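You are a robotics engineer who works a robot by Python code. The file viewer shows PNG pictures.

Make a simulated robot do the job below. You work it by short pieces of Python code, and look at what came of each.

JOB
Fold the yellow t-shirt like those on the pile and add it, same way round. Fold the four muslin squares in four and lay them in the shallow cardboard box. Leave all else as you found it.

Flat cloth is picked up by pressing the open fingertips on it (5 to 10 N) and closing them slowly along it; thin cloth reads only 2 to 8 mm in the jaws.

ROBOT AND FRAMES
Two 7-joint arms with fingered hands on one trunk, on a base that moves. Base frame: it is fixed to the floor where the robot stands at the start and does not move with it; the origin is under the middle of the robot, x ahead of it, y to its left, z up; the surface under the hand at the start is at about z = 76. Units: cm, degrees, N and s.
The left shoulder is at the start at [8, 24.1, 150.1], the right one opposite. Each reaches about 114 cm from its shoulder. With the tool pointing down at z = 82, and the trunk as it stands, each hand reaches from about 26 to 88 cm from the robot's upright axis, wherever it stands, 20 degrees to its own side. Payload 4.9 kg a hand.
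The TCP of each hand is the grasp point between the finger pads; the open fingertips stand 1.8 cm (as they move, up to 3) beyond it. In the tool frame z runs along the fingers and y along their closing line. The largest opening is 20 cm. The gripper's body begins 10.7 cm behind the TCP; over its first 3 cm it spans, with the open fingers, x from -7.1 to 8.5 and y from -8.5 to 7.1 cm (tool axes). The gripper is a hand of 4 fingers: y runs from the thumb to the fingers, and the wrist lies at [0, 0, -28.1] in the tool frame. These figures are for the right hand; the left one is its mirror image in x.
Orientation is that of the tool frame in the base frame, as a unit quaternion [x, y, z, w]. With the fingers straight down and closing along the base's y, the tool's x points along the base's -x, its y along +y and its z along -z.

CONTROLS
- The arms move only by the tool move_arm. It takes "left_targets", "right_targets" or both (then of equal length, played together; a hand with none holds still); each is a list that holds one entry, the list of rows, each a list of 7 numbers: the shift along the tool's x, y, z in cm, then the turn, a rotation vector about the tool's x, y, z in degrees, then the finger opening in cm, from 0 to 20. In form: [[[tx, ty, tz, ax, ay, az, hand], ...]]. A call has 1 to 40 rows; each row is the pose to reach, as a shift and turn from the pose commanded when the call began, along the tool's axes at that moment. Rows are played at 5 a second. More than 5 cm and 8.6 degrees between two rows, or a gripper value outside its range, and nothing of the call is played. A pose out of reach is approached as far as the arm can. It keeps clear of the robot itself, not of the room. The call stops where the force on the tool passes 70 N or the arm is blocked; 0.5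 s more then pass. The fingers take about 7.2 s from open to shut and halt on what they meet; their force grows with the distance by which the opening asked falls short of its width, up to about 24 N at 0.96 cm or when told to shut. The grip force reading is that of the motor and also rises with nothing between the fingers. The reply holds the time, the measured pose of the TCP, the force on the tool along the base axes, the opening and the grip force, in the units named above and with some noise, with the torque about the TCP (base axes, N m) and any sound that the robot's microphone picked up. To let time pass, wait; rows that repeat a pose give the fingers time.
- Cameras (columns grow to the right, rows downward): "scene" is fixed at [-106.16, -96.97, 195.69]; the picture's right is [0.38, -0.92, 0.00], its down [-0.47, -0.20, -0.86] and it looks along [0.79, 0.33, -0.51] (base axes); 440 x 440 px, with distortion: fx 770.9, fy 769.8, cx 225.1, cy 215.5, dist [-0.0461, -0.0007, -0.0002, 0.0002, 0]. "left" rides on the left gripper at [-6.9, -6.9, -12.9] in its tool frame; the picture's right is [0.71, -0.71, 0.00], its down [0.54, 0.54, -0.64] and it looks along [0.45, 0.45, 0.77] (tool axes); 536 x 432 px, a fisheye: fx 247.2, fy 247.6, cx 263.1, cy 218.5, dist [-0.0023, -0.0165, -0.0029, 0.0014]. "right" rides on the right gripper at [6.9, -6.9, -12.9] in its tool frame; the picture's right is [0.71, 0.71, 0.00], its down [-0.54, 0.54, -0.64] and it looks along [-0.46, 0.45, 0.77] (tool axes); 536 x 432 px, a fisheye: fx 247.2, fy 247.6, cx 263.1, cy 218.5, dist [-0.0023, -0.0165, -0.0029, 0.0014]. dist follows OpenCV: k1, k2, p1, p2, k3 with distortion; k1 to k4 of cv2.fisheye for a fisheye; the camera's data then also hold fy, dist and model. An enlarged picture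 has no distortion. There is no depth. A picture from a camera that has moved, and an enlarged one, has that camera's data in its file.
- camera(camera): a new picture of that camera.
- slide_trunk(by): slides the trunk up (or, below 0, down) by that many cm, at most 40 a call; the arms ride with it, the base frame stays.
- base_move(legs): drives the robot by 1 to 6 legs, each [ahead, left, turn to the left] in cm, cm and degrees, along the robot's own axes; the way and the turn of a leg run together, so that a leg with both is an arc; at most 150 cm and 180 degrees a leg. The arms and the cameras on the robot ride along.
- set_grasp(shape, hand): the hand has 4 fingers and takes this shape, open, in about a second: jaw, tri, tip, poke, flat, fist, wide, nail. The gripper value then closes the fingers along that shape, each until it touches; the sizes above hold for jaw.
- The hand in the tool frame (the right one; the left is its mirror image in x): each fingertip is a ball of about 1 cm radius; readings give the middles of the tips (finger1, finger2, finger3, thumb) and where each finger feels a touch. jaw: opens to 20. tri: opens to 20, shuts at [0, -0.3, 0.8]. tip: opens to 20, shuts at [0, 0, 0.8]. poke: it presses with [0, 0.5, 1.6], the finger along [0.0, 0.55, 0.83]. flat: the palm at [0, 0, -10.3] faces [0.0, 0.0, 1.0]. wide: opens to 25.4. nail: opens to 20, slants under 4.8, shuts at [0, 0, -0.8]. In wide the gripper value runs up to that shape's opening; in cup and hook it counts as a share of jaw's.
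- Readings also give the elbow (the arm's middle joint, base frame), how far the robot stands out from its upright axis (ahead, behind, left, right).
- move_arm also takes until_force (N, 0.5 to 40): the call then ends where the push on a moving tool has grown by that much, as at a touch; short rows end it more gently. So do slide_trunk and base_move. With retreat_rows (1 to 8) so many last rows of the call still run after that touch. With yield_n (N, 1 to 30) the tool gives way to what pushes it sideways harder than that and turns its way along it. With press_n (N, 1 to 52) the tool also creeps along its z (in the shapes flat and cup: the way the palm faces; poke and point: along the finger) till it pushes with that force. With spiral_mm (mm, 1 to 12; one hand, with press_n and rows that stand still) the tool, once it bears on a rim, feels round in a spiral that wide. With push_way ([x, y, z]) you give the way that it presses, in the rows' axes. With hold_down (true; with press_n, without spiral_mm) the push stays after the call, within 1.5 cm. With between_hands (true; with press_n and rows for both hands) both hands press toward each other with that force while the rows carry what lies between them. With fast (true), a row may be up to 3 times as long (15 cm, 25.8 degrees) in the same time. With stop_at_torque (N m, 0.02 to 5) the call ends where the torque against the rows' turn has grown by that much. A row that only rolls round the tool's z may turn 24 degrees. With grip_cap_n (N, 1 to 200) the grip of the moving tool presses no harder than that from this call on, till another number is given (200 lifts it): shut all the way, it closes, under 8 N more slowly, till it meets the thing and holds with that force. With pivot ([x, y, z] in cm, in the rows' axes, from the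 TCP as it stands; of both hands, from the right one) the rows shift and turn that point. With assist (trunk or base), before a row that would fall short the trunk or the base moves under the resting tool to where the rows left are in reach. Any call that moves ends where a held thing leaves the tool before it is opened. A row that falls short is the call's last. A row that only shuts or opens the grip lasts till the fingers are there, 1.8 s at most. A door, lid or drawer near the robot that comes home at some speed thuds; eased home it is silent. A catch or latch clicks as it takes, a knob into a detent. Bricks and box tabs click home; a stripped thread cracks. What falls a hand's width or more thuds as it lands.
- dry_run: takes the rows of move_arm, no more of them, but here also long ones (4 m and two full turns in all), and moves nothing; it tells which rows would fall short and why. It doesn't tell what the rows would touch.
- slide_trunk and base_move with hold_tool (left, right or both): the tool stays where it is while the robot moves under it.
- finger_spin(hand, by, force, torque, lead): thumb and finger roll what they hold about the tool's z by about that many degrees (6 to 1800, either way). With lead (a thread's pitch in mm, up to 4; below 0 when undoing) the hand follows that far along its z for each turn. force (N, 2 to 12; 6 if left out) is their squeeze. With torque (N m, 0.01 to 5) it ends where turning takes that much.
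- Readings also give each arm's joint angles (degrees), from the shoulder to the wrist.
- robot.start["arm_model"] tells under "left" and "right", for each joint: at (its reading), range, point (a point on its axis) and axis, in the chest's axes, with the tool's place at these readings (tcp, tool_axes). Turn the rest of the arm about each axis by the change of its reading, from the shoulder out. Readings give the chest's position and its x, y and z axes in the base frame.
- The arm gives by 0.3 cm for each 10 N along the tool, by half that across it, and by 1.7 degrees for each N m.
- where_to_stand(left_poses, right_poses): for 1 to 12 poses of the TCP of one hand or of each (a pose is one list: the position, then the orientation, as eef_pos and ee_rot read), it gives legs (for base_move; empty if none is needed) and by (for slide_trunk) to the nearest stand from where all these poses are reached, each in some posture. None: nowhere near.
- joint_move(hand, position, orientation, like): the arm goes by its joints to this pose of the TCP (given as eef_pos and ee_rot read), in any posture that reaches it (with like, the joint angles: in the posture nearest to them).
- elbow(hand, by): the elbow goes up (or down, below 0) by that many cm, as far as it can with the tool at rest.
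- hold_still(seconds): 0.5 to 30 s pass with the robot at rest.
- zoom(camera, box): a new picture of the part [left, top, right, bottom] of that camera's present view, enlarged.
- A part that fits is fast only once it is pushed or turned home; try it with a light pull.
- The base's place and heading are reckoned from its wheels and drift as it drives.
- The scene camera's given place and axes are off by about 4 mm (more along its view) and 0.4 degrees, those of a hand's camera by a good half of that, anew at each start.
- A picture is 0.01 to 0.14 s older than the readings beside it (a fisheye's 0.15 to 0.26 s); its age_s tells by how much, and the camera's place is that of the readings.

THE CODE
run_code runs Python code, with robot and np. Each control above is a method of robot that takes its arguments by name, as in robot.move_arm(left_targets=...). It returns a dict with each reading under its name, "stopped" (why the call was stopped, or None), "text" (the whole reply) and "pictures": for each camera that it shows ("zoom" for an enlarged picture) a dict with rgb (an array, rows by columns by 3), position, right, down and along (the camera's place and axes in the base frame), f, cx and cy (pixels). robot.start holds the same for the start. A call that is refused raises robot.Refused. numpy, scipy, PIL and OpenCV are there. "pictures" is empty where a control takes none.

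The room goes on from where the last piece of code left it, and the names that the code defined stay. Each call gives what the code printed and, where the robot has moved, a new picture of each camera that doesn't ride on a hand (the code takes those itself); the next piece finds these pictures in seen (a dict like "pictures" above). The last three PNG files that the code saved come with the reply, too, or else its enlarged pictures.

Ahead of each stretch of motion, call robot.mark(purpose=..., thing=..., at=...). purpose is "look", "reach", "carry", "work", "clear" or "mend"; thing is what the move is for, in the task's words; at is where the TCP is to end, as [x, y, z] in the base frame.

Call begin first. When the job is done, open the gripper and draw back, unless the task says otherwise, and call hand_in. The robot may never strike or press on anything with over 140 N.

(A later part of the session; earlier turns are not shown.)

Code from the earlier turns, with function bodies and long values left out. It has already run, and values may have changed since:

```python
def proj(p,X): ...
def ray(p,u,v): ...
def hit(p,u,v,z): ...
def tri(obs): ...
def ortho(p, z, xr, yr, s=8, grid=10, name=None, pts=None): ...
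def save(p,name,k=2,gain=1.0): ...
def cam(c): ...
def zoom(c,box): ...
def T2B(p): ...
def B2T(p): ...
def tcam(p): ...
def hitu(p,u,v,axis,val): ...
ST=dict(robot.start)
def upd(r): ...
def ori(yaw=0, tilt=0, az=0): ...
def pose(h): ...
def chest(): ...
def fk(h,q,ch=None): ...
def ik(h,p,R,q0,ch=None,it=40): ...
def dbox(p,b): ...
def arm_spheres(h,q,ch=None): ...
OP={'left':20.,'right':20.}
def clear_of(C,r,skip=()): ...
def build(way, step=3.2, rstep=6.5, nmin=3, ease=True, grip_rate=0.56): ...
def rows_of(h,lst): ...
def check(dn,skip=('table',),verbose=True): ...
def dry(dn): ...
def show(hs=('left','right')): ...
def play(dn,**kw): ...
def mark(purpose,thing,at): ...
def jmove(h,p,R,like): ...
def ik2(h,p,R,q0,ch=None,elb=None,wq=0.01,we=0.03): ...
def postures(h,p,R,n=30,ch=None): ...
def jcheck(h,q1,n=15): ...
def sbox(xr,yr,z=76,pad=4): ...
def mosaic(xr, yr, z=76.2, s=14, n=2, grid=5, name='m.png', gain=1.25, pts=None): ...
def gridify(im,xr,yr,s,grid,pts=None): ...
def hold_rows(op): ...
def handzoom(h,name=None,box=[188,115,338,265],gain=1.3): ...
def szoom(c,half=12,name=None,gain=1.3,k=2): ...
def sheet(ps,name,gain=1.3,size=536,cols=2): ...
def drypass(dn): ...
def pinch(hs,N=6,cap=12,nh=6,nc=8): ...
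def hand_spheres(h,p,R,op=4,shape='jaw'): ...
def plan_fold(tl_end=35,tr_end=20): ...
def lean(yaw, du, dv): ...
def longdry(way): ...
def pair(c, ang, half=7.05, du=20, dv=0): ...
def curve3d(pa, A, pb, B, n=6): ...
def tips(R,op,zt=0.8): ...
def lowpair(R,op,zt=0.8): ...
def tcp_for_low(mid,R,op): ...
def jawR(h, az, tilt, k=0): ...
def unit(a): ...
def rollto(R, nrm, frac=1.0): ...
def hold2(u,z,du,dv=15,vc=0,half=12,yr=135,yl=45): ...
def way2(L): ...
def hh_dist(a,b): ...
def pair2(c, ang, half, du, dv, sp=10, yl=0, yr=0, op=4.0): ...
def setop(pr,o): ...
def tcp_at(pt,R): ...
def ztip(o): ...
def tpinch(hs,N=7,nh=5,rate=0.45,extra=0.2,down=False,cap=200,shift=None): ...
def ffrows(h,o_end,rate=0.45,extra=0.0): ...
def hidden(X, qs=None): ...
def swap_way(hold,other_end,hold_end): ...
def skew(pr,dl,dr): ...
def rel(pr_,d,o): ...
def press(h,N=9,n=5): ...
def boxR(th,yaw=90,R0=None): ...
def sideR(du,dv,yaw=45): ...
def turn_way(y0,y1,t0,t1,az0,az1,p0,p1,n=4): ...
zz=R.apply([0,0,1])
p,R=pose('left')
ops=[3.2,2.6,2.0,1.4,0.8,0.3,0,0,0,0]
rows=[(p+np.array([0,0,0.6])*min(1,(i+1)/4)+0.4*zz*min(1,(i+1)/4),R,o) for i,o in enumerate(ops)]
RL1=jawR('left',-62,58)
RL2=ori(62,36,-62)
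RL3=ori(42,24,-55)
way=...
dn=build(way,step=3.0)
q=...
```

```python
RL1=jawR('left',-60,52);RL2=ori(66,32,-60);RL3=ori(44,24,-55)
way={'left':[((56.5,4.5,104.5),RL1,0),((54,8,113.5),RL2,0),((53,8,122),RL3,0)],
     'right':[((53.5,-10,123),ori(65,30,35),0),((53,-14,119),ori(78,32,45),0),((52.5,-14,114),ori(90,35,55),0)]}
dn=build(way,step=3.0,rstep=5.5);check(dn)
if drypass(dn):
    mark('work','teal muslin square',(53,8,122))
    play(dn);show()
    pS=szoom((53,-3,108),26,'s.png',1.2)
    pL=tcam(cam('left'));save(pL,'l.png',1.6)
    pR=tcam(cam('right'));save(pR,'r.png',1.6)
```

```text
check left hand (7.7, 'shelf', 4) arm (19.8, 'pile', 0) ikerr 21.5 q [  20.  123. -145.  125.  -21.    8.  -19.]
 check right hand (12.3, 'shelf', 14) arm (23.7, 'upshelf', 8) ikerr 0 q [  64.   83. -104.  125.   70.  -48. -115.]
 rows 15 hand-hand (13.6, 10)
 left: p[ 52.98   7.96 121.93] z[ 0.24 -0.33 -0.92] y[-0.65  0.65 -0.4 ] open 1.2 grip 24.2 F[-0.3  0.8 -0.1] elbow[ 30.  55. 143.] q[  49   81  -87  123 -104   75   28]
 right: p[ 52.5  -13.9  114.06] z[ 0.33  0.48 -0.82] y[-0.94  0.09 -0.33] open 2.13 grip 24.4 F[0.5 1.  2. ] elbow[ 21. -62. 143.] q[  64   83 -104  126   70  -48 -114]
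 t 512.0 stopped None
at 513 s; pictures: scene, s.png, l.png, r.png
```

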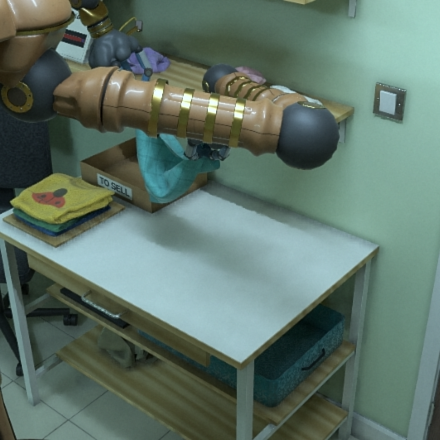

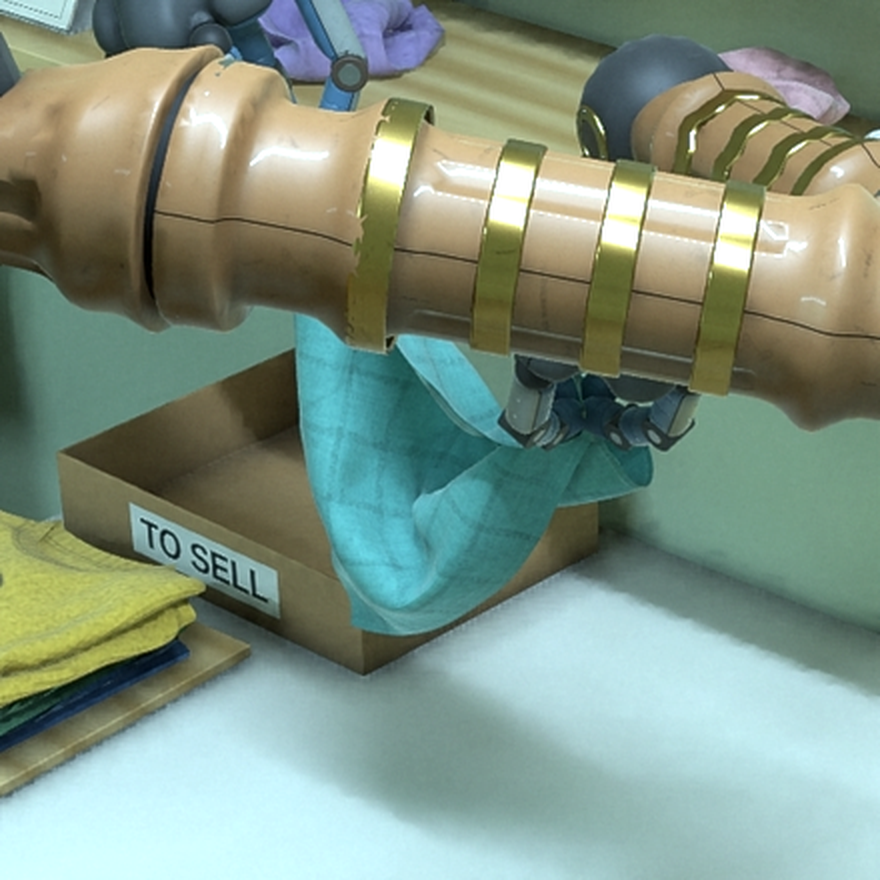

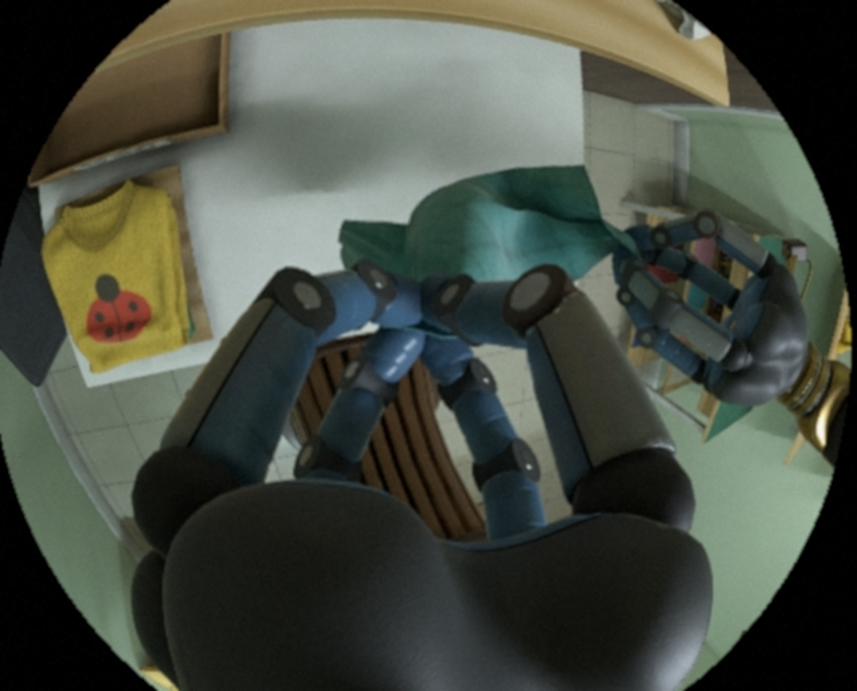

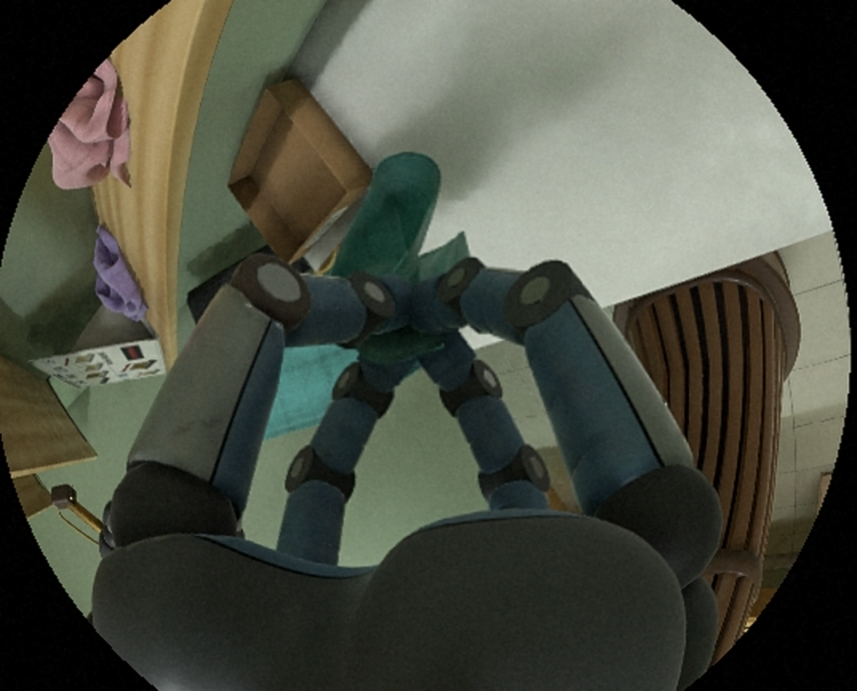

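```python
OP['right']=2.2
RR=pose('right')[1]
way={'left':[((53,7.5,123),ori(42,24,-55),0),((53,5,126),ori(36,24,-60),0)],
     'right':[((52.5,-13.3,113.7),RR,4.6),((49.5,-17,114.5),ori(96,38,55),5.0)]}
dn=build(way,step=2.0,rstep=5.5);check(dn)
q=ik2('right',np.array((49.5,-17,114.5)),ori(96,38,55),ST['right_joint angles'])[0]
print([hidden(X,{'right':q}) for X in [(52,0,98),(52,0,104),(48,-3,98),(52,5,88)]])
if drypass(dn):
    mark('clear','teal muslin square',(49.5,-17,114.5))
    play(dn);show()
    zs=szoom((53,3,101),20,'s.png',1.2)
    pL=tcam(cam('left'));save(pL,'l.png',1.6)
    pR=tcam(cam('right'));save(pR,'r.png',1.6)
```

```text
check left hand (9.6, 'upshelf', 8) arm (18.7, 'upshelf', 8) ikerr 0 q [ 45.  84. -83. 120. -98.  76.  21.]
 check right hand (11.6, 'shelf', 4) arm (24.2, 'upshelf', 0) ikerr 0 q [  72.   84. -107.  129.   70.  -43. -124.]
 rows 9 hand-hand (14.0, 4)
[5.9, 3.0, 7.4, 10.5]
 left: p[ 53.     5.04 126.08] z[ 0.21 -0.36 -0.91] y[-0.54  0.73 -0.41] open 1.2 grip 23.9 F[-1.7  2.  -0.1] elbow[ 32.  53. 145.] q[ 46  84 -83 121 -98  75  20]
 right: p[ 49.54 -16.95 114.51] z[ 0.35  0.5  -0.79] y[-0.92  0.01 -0.4 ] open 5.04 grip 0.0 F[ 1.8 -0.1  1.9] elbow[ 16. -65. 144.] q[  71   84 -106  130   69  -44 -122]
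 t 515.2 stopped None
at 518 s; pictures: scene, s.png, l.png, r.png
```

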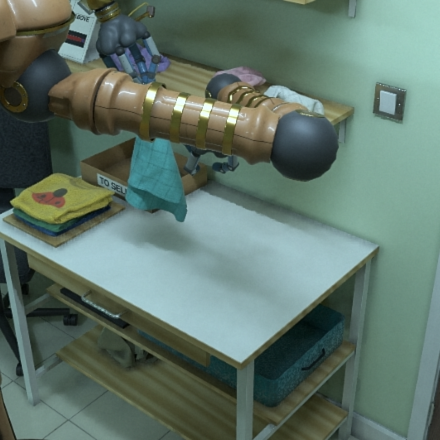

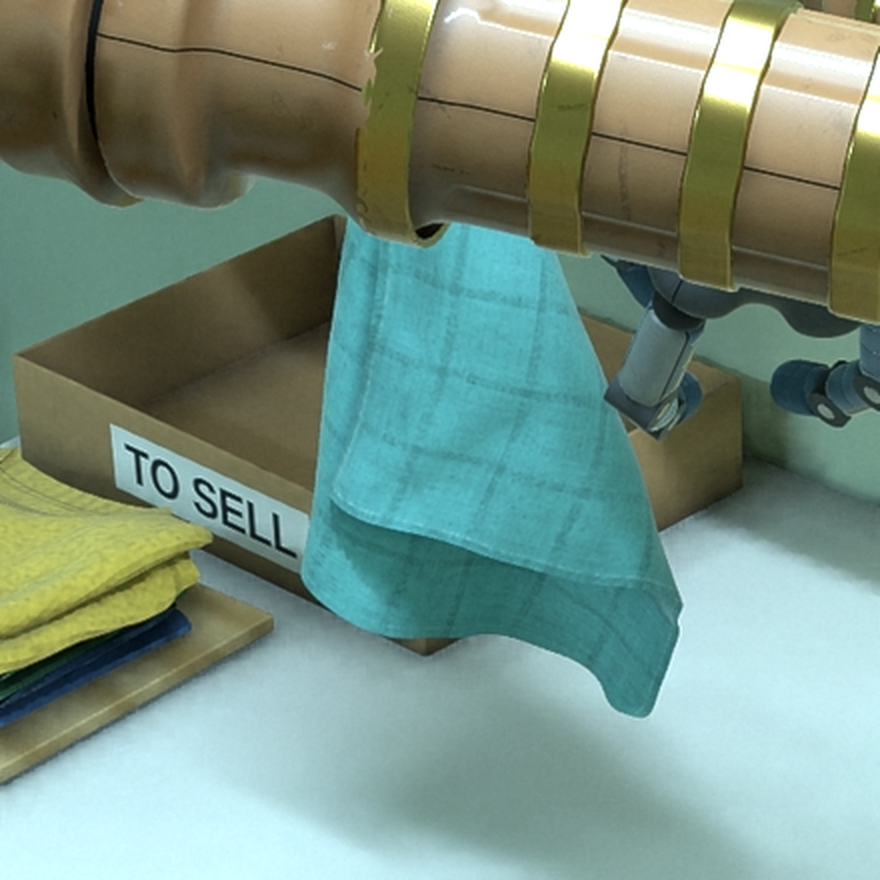

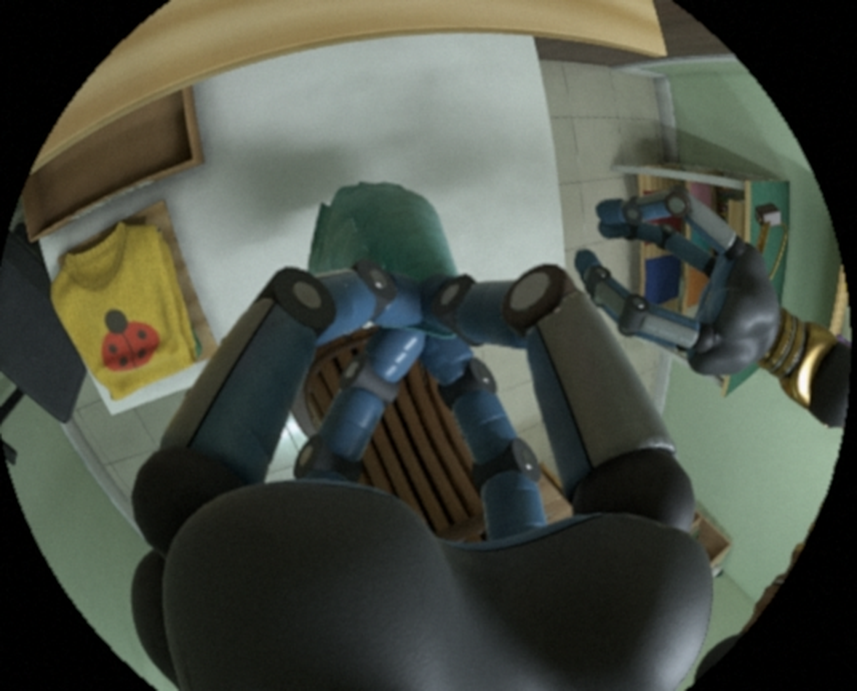

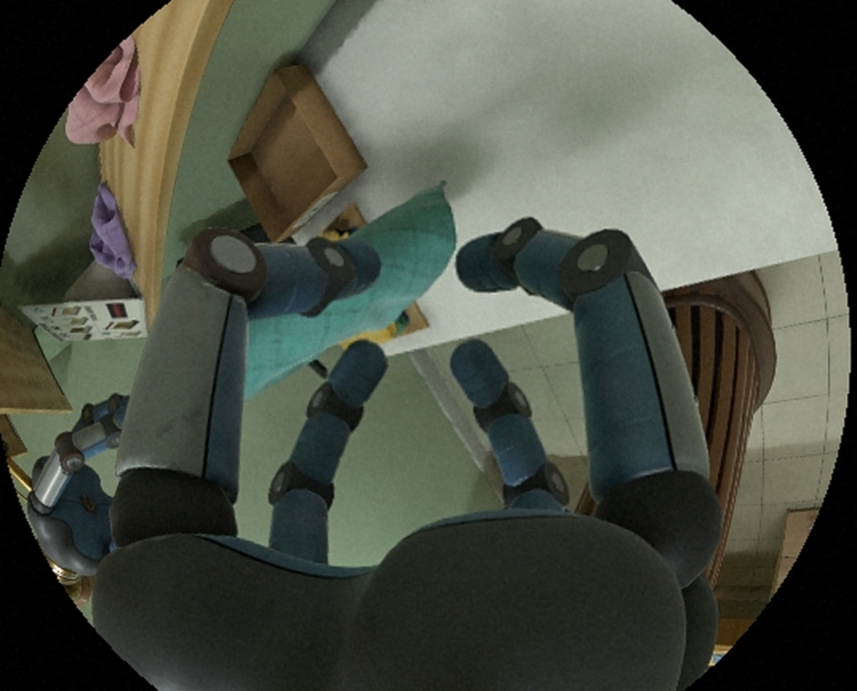

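```python
zs=szoom((53,3,97),15,'s.png',1.1)
zr=handzoom('right','zr.png',[150,90,320,260],1.4)
zl=handzoom('left','zl.png',[170,80,310,220],1.4)
```

```text
at 520 s; pictures: s.png, zr.png, zl.png
```

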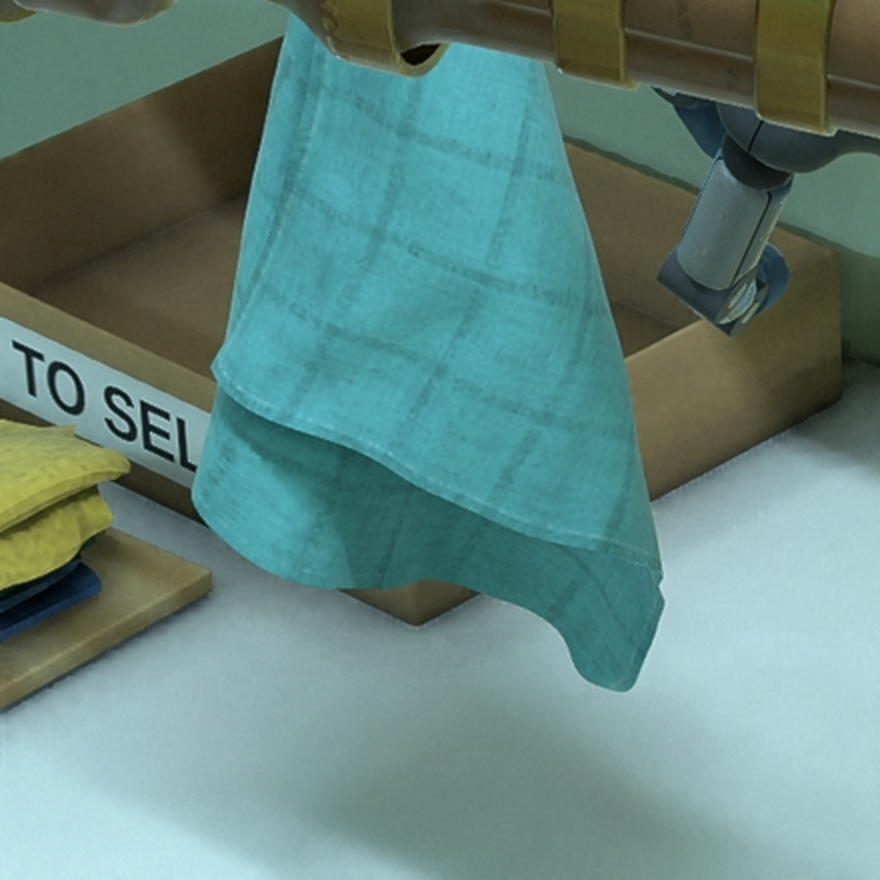

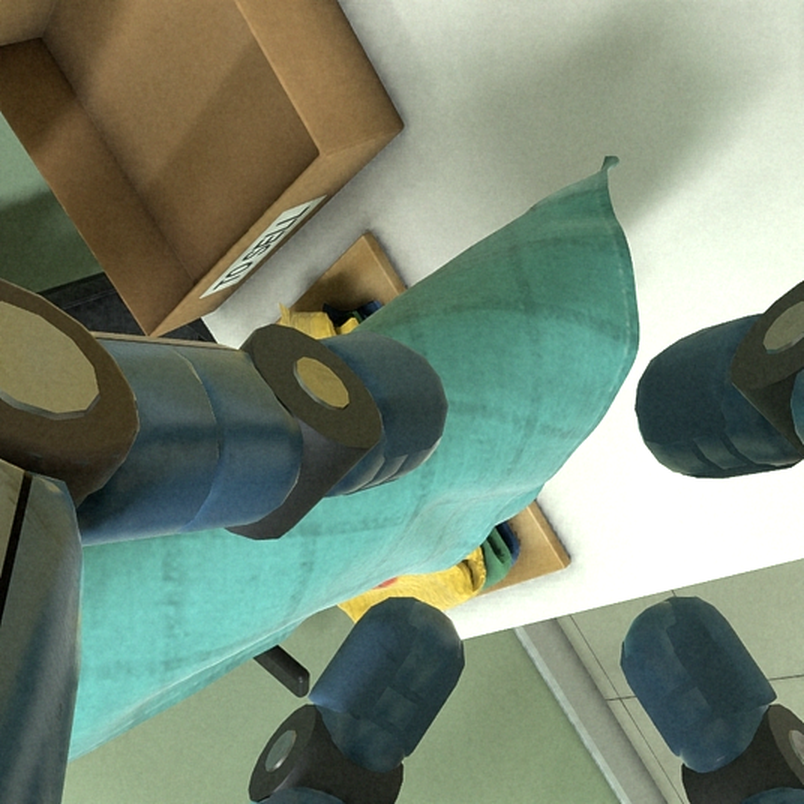

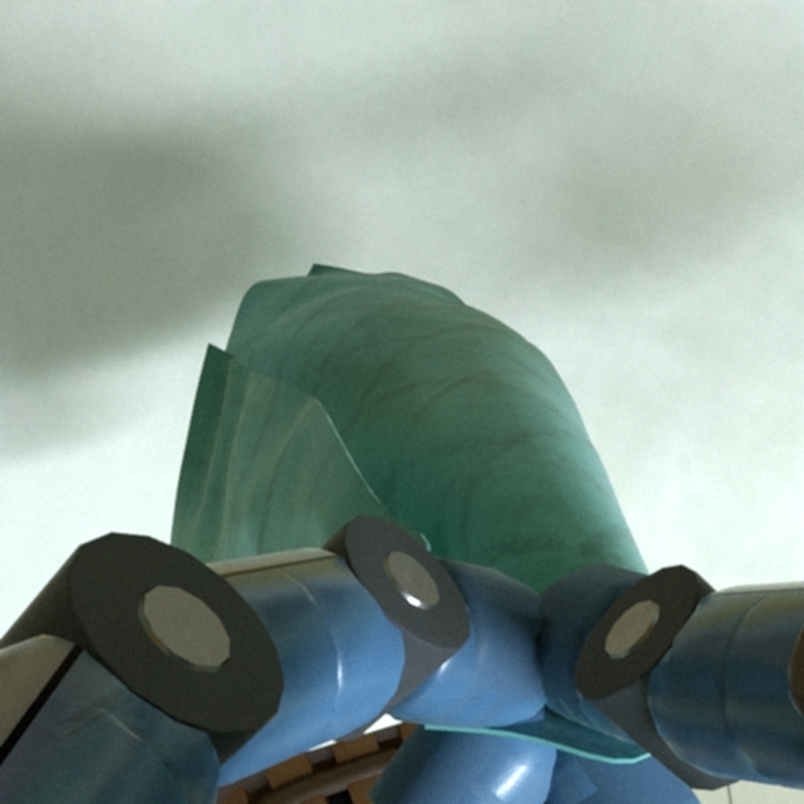

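```python
A=np.array([(213,372),(226,395),(280,422),(360,450),(420,487),(520,535),(600,552),(660,572)])/2
B=np.array([(440,570),(470,555),(500,520),(535,495),(590,430),(635,355),(635,290),(615,220),(607,170)])/1.5
curve3d(zs,A,zr,B,8)
o,d=ray(zs,213/2,372/2)
for z in (102,101,100,99,98,97,96):
    X=o+d*(z-o[2])/d[2];print(X.round(1),round(np.linalg.norm(X-pose('left')[0]),1),(proj(zr,[X])*1.5).round(0),(proj(zl,[X])*1.5).round(0))
```

```text
[106. 186.] 0 (array([ 46.59,   7.21, 100.73]), [0.25, 0.25])
[133. 208.] 11 (array([ 46.67,   4.99, 100.07]), [0.01, 0.01])
[166. 220.] 25 (array([47.44,  2.68, 99.54]), [0.03, 0.03])
[198. 236.] 40 (array([47.85,  0.21, 99.03]), [0.02, 0.02])
[229. 253.] 57 (array([48.64, -1.83, 98.14]), [0.01, 0.01])
[261. 268.] 76 (array([49.66, -3.77, 97.2 ]), [0.02, 0.02])
[296. 275.] 95 (array([50.93, -5.7 , 96.77]), [0.01, 0.01])
[330. 286.] 132 (array([54.76, -5.22, 94.02]), [0.01, 0.01])
[ 45.3   5.9 102. ] 25.3 [[448. 608.]] [[334. 705.]]
[ 46.5   7.3 101. ] 26.0 [[431. 577.]] [[279. 674.]]
[ 47.8   8.6 100. ] 26.8 [[415. 547.]] [[225. 643.]]
[49.1 10.  99. ] 27.8 [[400. 520.]] [[170. 611.]]
[50.4 11.4 98. ] 28.9 [[386. 494.]] [[116. 580.]]
[51.7 12.8 97. ] 30.1 [[372. 469.]] [[ 61. 549.]]
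[52.9 14.1 96. ] 31.4 [[360. 446.]] [[  7. 518.]]
at 520 s; pictures: none, as the robot has not moved
```

```python
way={'left':turn_way(36,138,24,22,-60,25,(53,5,126),(52,6,126),4)}
dn=build(way,step=2.0,rstep=6.5);check(dn)
if drypass(dn):
    mark('work','teal muslin square',(52,6,126))
    play(dn);show(['left'])
```

```text
check left hand (9.8, 'upshelf', 0) arm (19.2, 'upshelf', 0) ikerr 0 q [  28.   84.  -83.  120. -112.  108.  134.]
 rows 18 hand-hand (13.8, 17)
 left: p[ 51.94   5.95 125.98] z[ 0.34  0.17 -0.93] y[-0.61 -0.71 -0.35] open 1.2 grip 24.3 F[-0.7  2.3  0.1] elbow[ 38.  43. 154.] q[  30   95  -90  121 -105   97  138]
 t 523.8 stopped None
at 524 s; pictures: scene
```

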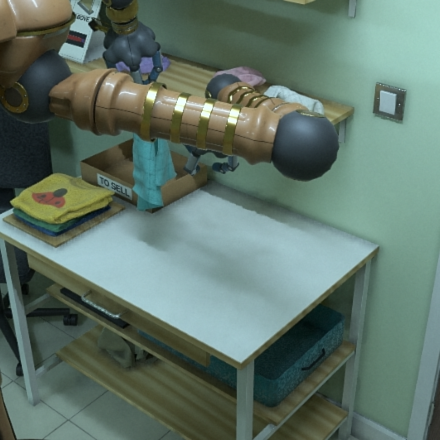

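```python
zs=szoom((53,3,97),15,'s.png',1.1)
zr=handzoom('right','zr.png',[150,90,320,260],1.4)
zl=handzoom('left','zl.png',[170,70,330,230],1.4)
```

```text
at 525 s; pictures: s.png, zr.png, zl.png
```

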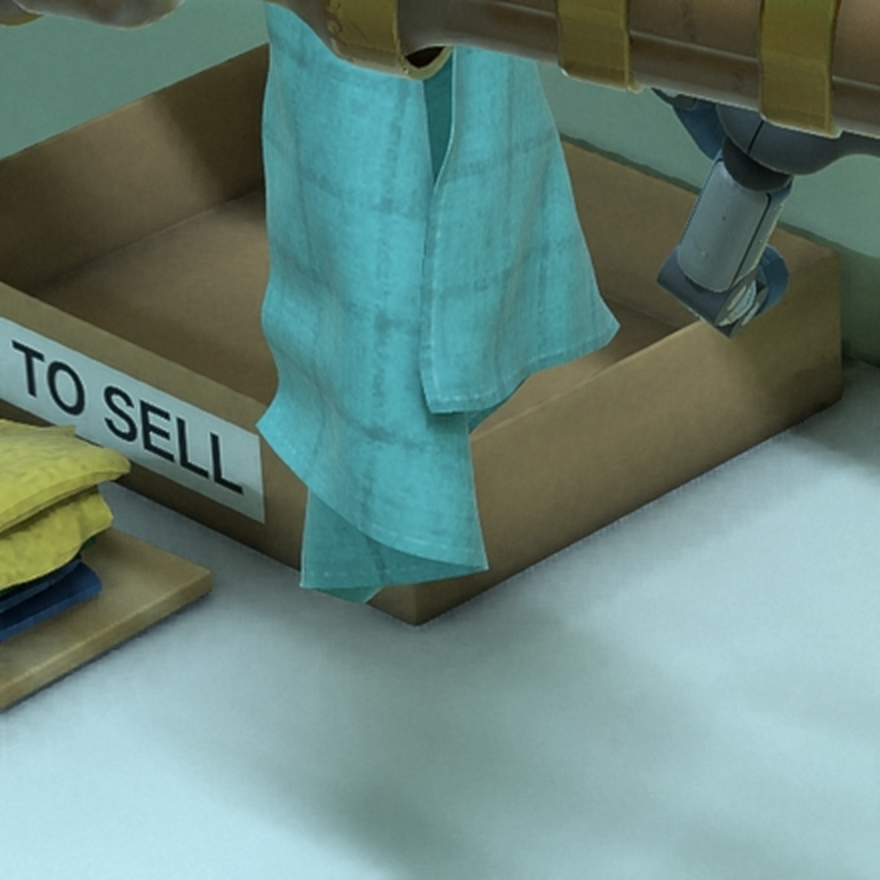

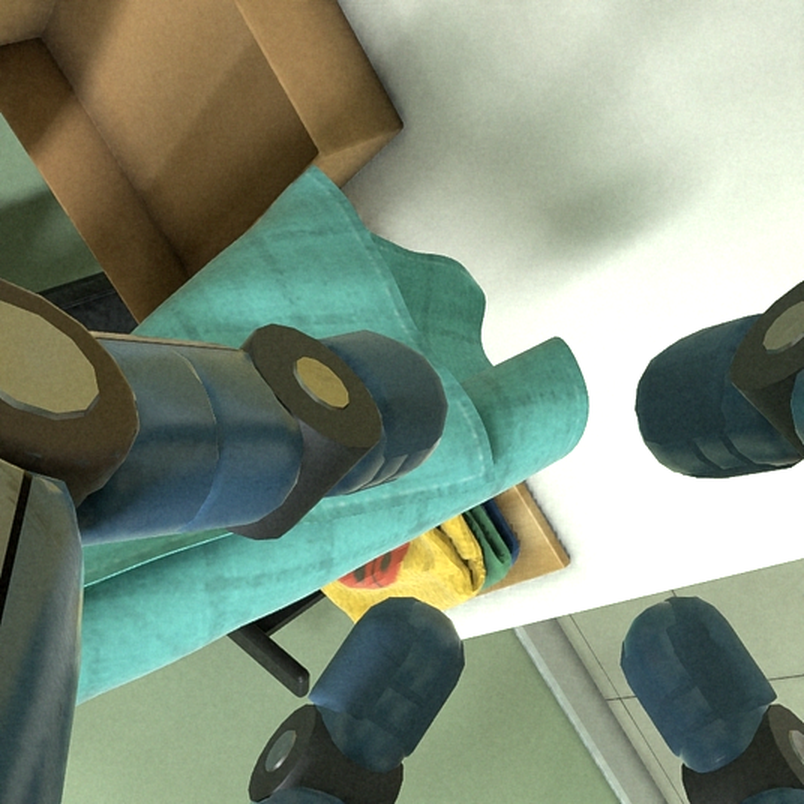

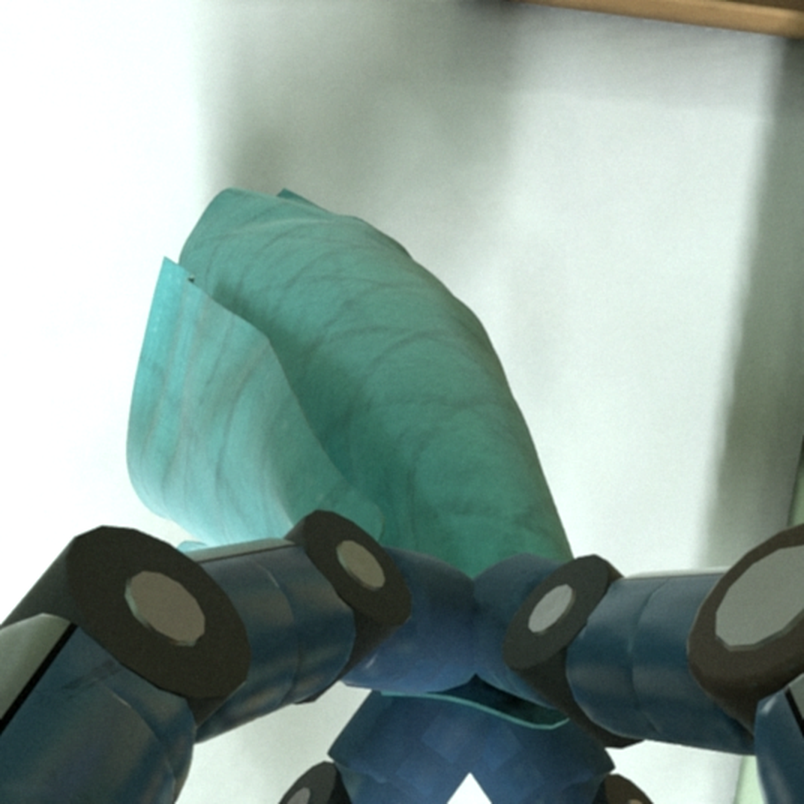

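```python
print('corner',tri([(zs,430/2,413/2),(zr,493/1.5,480/1.5)]))
print('lower hem');curve3d(zs,np.array([(430,413),(490,408),(520,382),(570,362),(608,345),(619,325)])/2,zr,np.array([(493,480),(490,440),(470,400),(440,365),(405,305),(370,232),(345,195),(314,167)])/1.5,7)
print('up hem');curve3d(zs,np.array([(430,413),(421,360),(424,280),(435,185),(450,130),(453,50)])/2,zr,np.array([(493,480),(420,490),(330,503),(230,533),(150,558),(85,587)])/1.5,7)
print('neighbour hem');curve3d(zs,np.array([(486,568),(440,562),(390,547),(345,525),(305,487),(258,427)])/2,zr,np.array([(556,337),(575,355),(589,400),(583,435),(565,457)])/1.5,6)
```

```text
corner (array([ 4.9240e+01, -1.0000e-01,  1.0087e+02]), [0.08, 0.08])
lower hem
[215. 206.] 4 (array([ 49.54,   0.14, 100.57]), [0.02, 0.02])
[233. 205.] 60 (array([54.65,  3.46, 97.38]), [0.02, 0.02])
[250. 200.] 96 (array([58.45,  5.52, 95.46]), [0.03, 0.03])
[264. 189.] 37 (array([ 52.42,  -1.69, 101.29]), [0.02, 0.02])
[281. 183.] 105 (array([58.82,  2.77, 97.62]), [0.03, 0.03])
[298. 175.] 114 (array([59.43,  1.75, 98.31]), [0.04, 0.04])
[310. 162.] 91 (array([ 56.83,  -1.82, 101.53]), [0.02, 0.02])
up hem
[215. 206.] 0 (array([ 4.9240e+01, -1.0000e-01,  1.0087e+02]), [0.08, 0.08])
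[211. 176.] 18 (array([ 50.02,   0.89, 102.42]), [0.02, 0.02])
[212. 146.] 36 (array([ 50.81,   1.39, 104.19]), [0.03, 0.03])
[215. 115.] 55 (array([ 51.6 ,   1.74, 106.04]), [0.02, 0.02])
[219.  85.] 74 (array([ 52.14,   1.71, 108.07]), [0.02, 0.02])
[225.  56.] 94 (array([ 52.63,   1.5 , 110.14]), [0.02, 0.02])
[226.  25.] 117 (array([ 53.12,   1.74, 112.13]), [0.03, 0.03])
neighbour hem
[243. 284.] 28 (array([51.48, -0.16, 93.87]), [0.06, 0.06])
[215. 280.] 104 (array([ 4.897e+01, -8.000e-02,  9.528e+01]), [0.02, 0.02])
[189. 271.] 149 (array([48.09,  1.48, 95.8 ]), [0.03, 0.03])
[165. 256.] 149 (array([47.9 ,  2.81, 95.75]), [0.88, 0.88])
[146. 236.] 149 (array([47.76,  3.66, 96.22]), [1.81, 1.81])
[129. 214.] 149 (array([47.63,  4.29, 96.91]), [2.75, 2.75])
at 525 s; pictures: none, as the robot has not moved
```

```python
zsA=zs;zrA=zr;zlA=zl
print('fold',tri([(zs,619/2,325/2),(zr,314/1.5,167/1.5)]))
print('P1?',tri([(zs,258/2,427/2),(zl,163/1.5,257/1.5)]))
print('diag?',tri([(zs,302/2,586/2),(zl,283/1.5,188/1.5)]),tri([(zs,302/2,586/2),(zl,163/1.5,257/1.5)]))
R=jawR('right',40,64);zz=R.apply([0,0,1]);hem=np.array([49.95,0.8,102.3])
pre=hem-6.5*zz
way={'right':[((46.5,-11,110),jawR('right',48,52),4.6),(pre,R,4.0)]}
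dn=build(way,step=2.8,rstep=6);check(dn)
if drypass(dn):
    mark('reach','teal muslin square',pre)
    play(dn);show(['right'])
    zr=handzoom('right','zr.png',[188,80,338,230],1.4)
    zs=szoom((50,0,101),12,'s.png',1.1)
```

```text
fold (array([62.97,  3.9 , 97.19]), [0.09, 0.09])
P1? (array([50.65,  9.66, 96.29]), [0.03, 0.03])
diag? (array([56.21, 12.27, 86.73]), [1.06, 1.06]) (array([51.35,  8.98, 89.78]), [0.2, 0.2])
 check right hand (15.5, 'shelf', 0) arm (29.3, 'upshelf', 0) ikerr 0 q [  92.   42. -132.  131.    9.  -37. -112.]
 rows 9 hand-hand (13.0, 2)
 right: p[ 45.57  -2.95 105.13] z[ 0.69  0.58 -0.44] y[-0.69  0.35 -0.64] open 3.93 grip 0.1 F[-0.1 -1.1  2.5] elbow[  0. -51. 114.] q[  92   42 -133  132    7  -38 -111]
 t 527.4 stopped None
at 528 s; pictures: scene, zr.png, s.png
```

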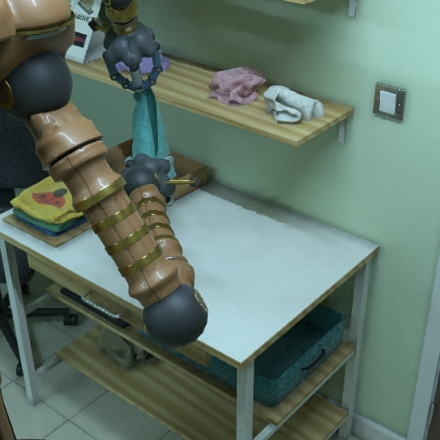

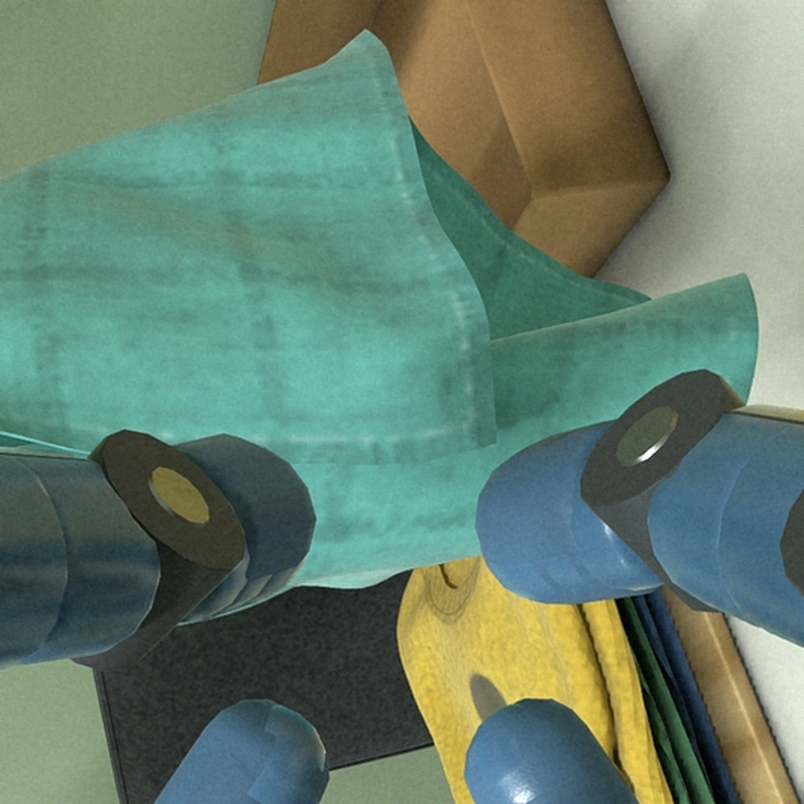

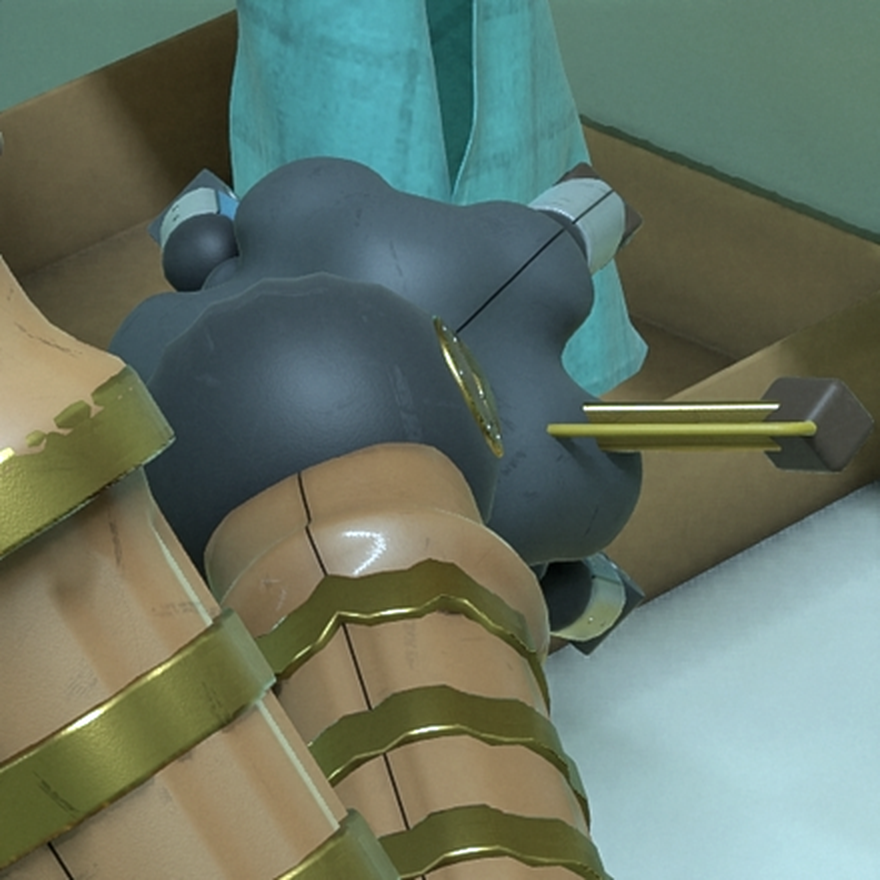

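```python
print('corner',tri([(zsA,430/2,413/2),(zr,495/1.5,442/1.5)]),tri([(zrA,493/1.5,480/1.5),(zr,495/1.5,442/1.5)]))
curve3d(zr,np.array([(495,442),(440,460),(380,464),(300,460),(160,445),(0,432)])/1.5,zsA,np.array([(430,413),(421,360),(424,280),(435,185),(450,130),(453,50)])/2,6)
print('lower');curve3d(zr,np.array([(495,442),(490,340),(478,280),(436,215),(412,120),(385,50),(366,28)])/1.5,zsA,np.array([(430,413),(490,408),(520,382),(570,362),(608,345),(619,325)])/2,7)
import matplotlib;matplotlib.use('Agg')
```

```text
corner (array([50.43,  1.04, 99.94]), [0.04, 0.04]) (array([ 49.42,  -1.06, 101.44]), [0.25, 0.25])
[330. 295.] 1 (array([50.45,  1.07, 99.97]), [0.02, 0.02])
[265. 309.] 24 (array([ 50.63,   1.5 , 101.88]), [0.02, 0.02])
[199. 307.] 47 (array([ 51.26,   1.88, 103.64]), [0.02, 0.02])
[133. 299.] 70 (array([ 52.04,   2.26, 105.33]), [0.02, 0.02])
[ 66. 293.] 93 (array([ 52.74,   2.51, 107.06]), [0.02, 0.02])
[  0. 288.] 113 (array([ 53.07,   2.13, 108.8 ]), [0.02, 0.02])
lower
[330. 295.] 45 (array([ 48.47,  -3.87, 102.75]), [0.02, 0.02])
[328. 246.] 45 (array([ 50.58,  -1.82, 101.15]), [0.02, 0.02])
[321. 197.] 50 (array([53.21,  0.46, 99.43]), [0.03, 0.03])
[298. 154.] 74 (array([54.77,  0.6 , 99.53]), [0.04, 0.04])
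[282. 108.] 101 (array([55.77, -0.18, 99.94]), [0.04, 0.04])
[267.  61.] 124 (array([57.41, -0.1 , 99.76]), [0.06, 0.06])
[244.  19.] 147 (array([60.25,  1.45, 99.01]), [0.07, 0.07])
Traceback (most recent call last):
  File "code220", line 4, in <module>
    import matplotlib;matplotlib.use('Agg')
    ^^^^^^^^^^^^^^^^^
ModuleNotFoundError: No module named 'matplotlib'
at 528 s; pictures: none, as the robot has not moved
```

```python
zrB=zr;zsB=zs
zr=handzoom('right','zr.png',[188,80,338,230],1.4)
zs=szoom((52,2,108),12,'s.png',1.1)
zl=handzoom('left','zl.png',[170,70,330,230],1.4)
print('fold',tri([(zsB,647/2,350/2),(zrB,366/1.5,28/1.5)]))
print(proj(zsB,[(62.97,3.9,97.19)])*2)
```

```text
fold (array([63.15,  4.69, 97.05]), [0.08, 0.08])
[[661.4256555  354.06295477]]
at 528 s; pictures: zr.png, s.png, zl.png
```

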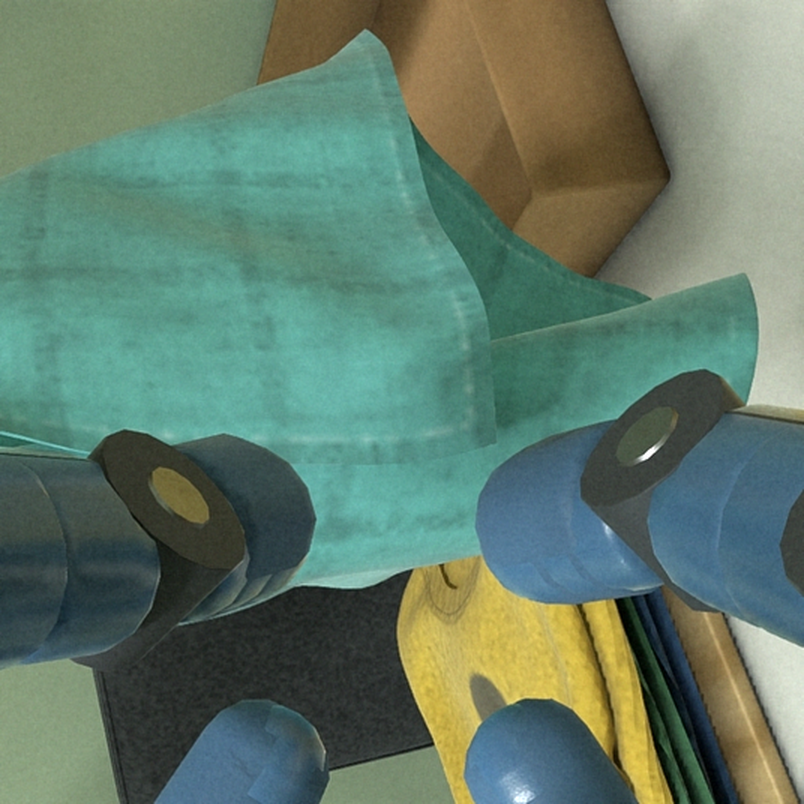

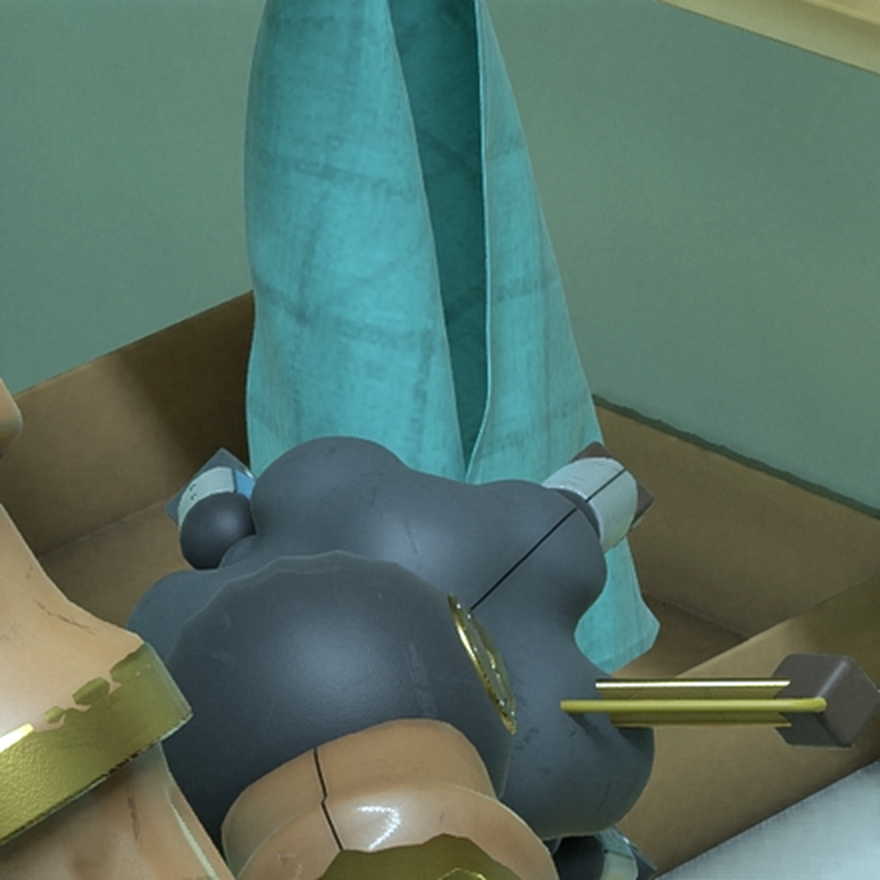

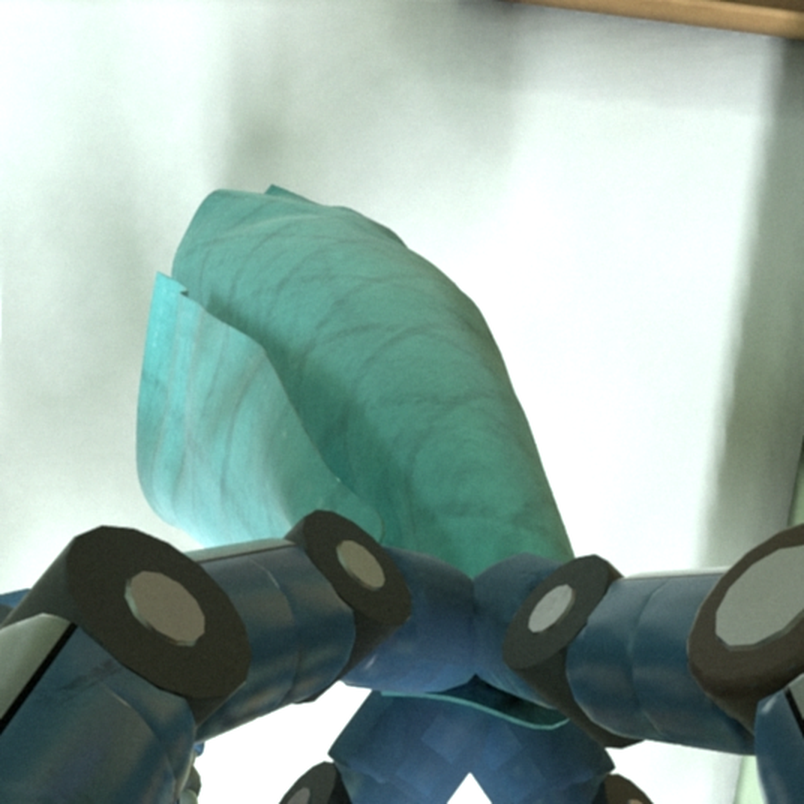

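```python
zr2=handzoom('right','zr2.png',[130,90,330,290],1.4)
curve3d(zs,np.array([(467,482),(482,440),(490,380),(488,300),(484,200)])/2,zr,np.array([(495,442),(440,460),(380,464),(300,460),(160,445),(0,432),(-200,432),(-400,460)])/1.5,5)
def plane_line(c_,px1,px2,z):
    # line where the plane through two picture points cuts height z
    a=hit(c_,*px1,z);b=hit(c_,*px2,z);return a[:2].round(1),b[:2].round(1)
for z in (98,100,102,104):
    print(z,'tube front sil',plane_line(zr,(310/1.5,580/1.5),(480/1.5,556/1.5),z),'back sil',plane_line(zr,(495/1.5,340/1.5),(745/1.5,275/1.5),z))
o,d=ray(zr,495/1.5,442/1.5)
print([(o+d*t).round(1) for t in (19,20,21,22,23)])
```

```text
[234. 241.] 64 (array([ 52.18,   1.47, 107.05]), [0.03, 0.03])
[243. 207.] 85 (array([ 52.54,   0.98, 109.15]), [0.02, 0.02])
[245. 171.] 106 (array([ 53.01,   1.14, 111.08]), [0.02, 0.02])
[243. 136.] 126 (array([ 53.46,   1.54, 112.92]), [0.02, 0.02])
[242. 100.] 149 (array([ 53.61,   1.67, 114.94]), [0.02, 0.02])
98 tube front sil (array([54.7, 21. ]), array([50.1,  7.3])) back sil (array([53.5,  2.9]), array([49.9, -4.6]))
100 tube front sil (array([52.8, 14.9]), array([48.9,  3.3])) back sil (array([51.8, -0.4]), array([48.8, -6.7]))
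102 tube front sil (array([51. ,  8.8]), array([47.8, -0.6])) back sil (array([50.1, -3.6]), array([47.7, -8.8]))
104 tube front sil (array([49.1,  2.7]), array([46.6, -4.6])) back sil (array([48.4, -6.9]), array([ 46.6, -10.9]))
[array([ 49.1,  -2.3, 101.9]), array([ 49.4,  -1.5, 101.4]), array([ 49.7,  -0.7, 101. ]), array([5.000e+01, 1.000e-01, 1.005e+02]), array([ 50.4,   0.9, 100. ])]
at 528 s; pictures: zr2.png
```

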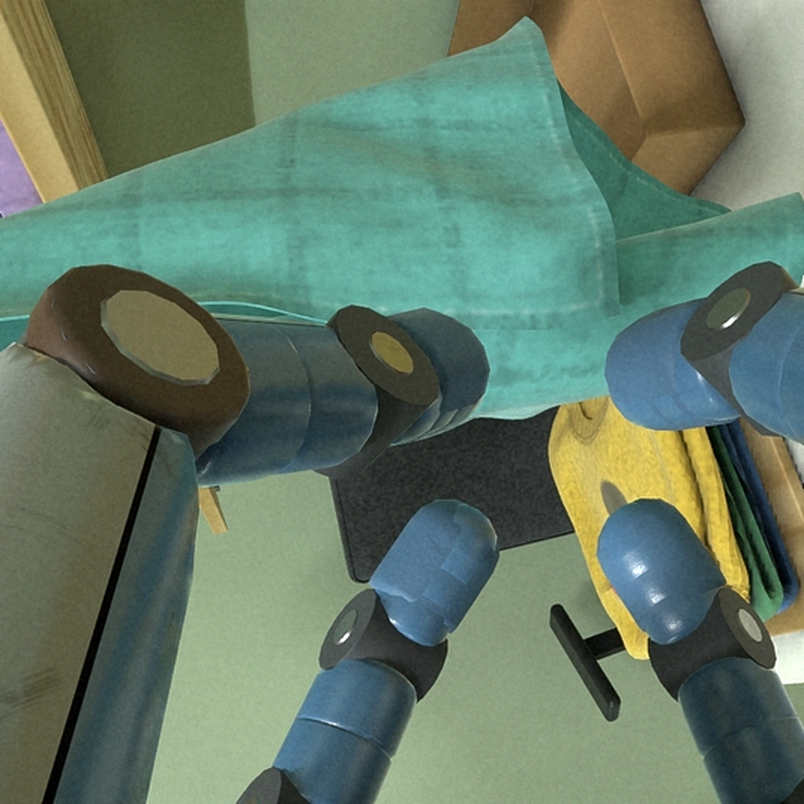

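```python
e_=np.array([0.72,0.694,0]);l_=np.array([-0.694,0.72,0])
def lowinner(h,R,op):
    T=tips(R,op);s=1 if h=='right' else -1
    n=R.apply([-0.7071*s,0.7071,0]) # inner side (away from the camera)
    i=[k for k in range(4) if np.dot(T[k],n)>0];return T[min(i,key=lambda k:T[k][2])]
def wp(z,lat,al,az=56,tilt=68,op=3.6):
    R=jawR('right',az,tilt);X=lat*l_+al*e_+[0,0,z];return (X-lowinner('right',R,op),R,op)
for X in [(53.46,1.54,112.92),(53.01,1.14,111.08),(52.54,.98,109.15),(52.18,1.47,107.05),(50.9,1,104.2),(50.3,.6,102.3),(50,.1,100.5)]: print(X[2],round(np.dot(X,l_),2),round(np.dot(X,e_),2))
W=[wp(110.5,-35.6,34.0,50,66,3.8),wp(113,-35.0,37.4),wp(110,-34.75,39.2),wp(106.5,-33.95,40.2)]
print([w[0].round(1) for w in W])
dn=build({'right':W},step=1.6,rstep=5);check(dn)
if drypass(dn):
    mark('reach','teal muslin square',W[-1][0])
    play(dn);show(['right'])
    zr=handzoom('right','zr.png',[188,100,338,250],1.4)
    zs=szoom((52,2,108),14,'s.png',1.1)
```

```text
112.92 -35.99 39.56
111.08 -35.97 38.96
109.15 -35.76 38.51
107.05 -35.15 38.59
104.2 -34.6 37.34
102.3 -34.48 36.63
100.5 -34.63 36.07
[array([ 50.8,  -3.3, 112.7]), array([ 52.9,  -0.4, 115.1]), array([ 54. ,   1.1, 112.1]), array([ 54.1,   2.3, 108.6])]
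 check right hand (11.5, 'shelf', 13) arm (26.0, 'shelf', 14) ikerr 0 q [  63.   56. -114.  117.   33.  -20. -118.]
 rows 15 hand-hand (4.3, 9)
 right: p[ 54.11   2.43 108.67] z[ 0.52  0.77 -0.38] y[-0.73  0.17 -0.66] open 3.6 grip 0.1 F[3.2 0.  2.5] elbow[ 17. -54. 123.] q[  64   55 -113  118   33  -22 -118]
 t 531.0 stopped None
at 533 s; pictures: scene, zr.png, s.png
```

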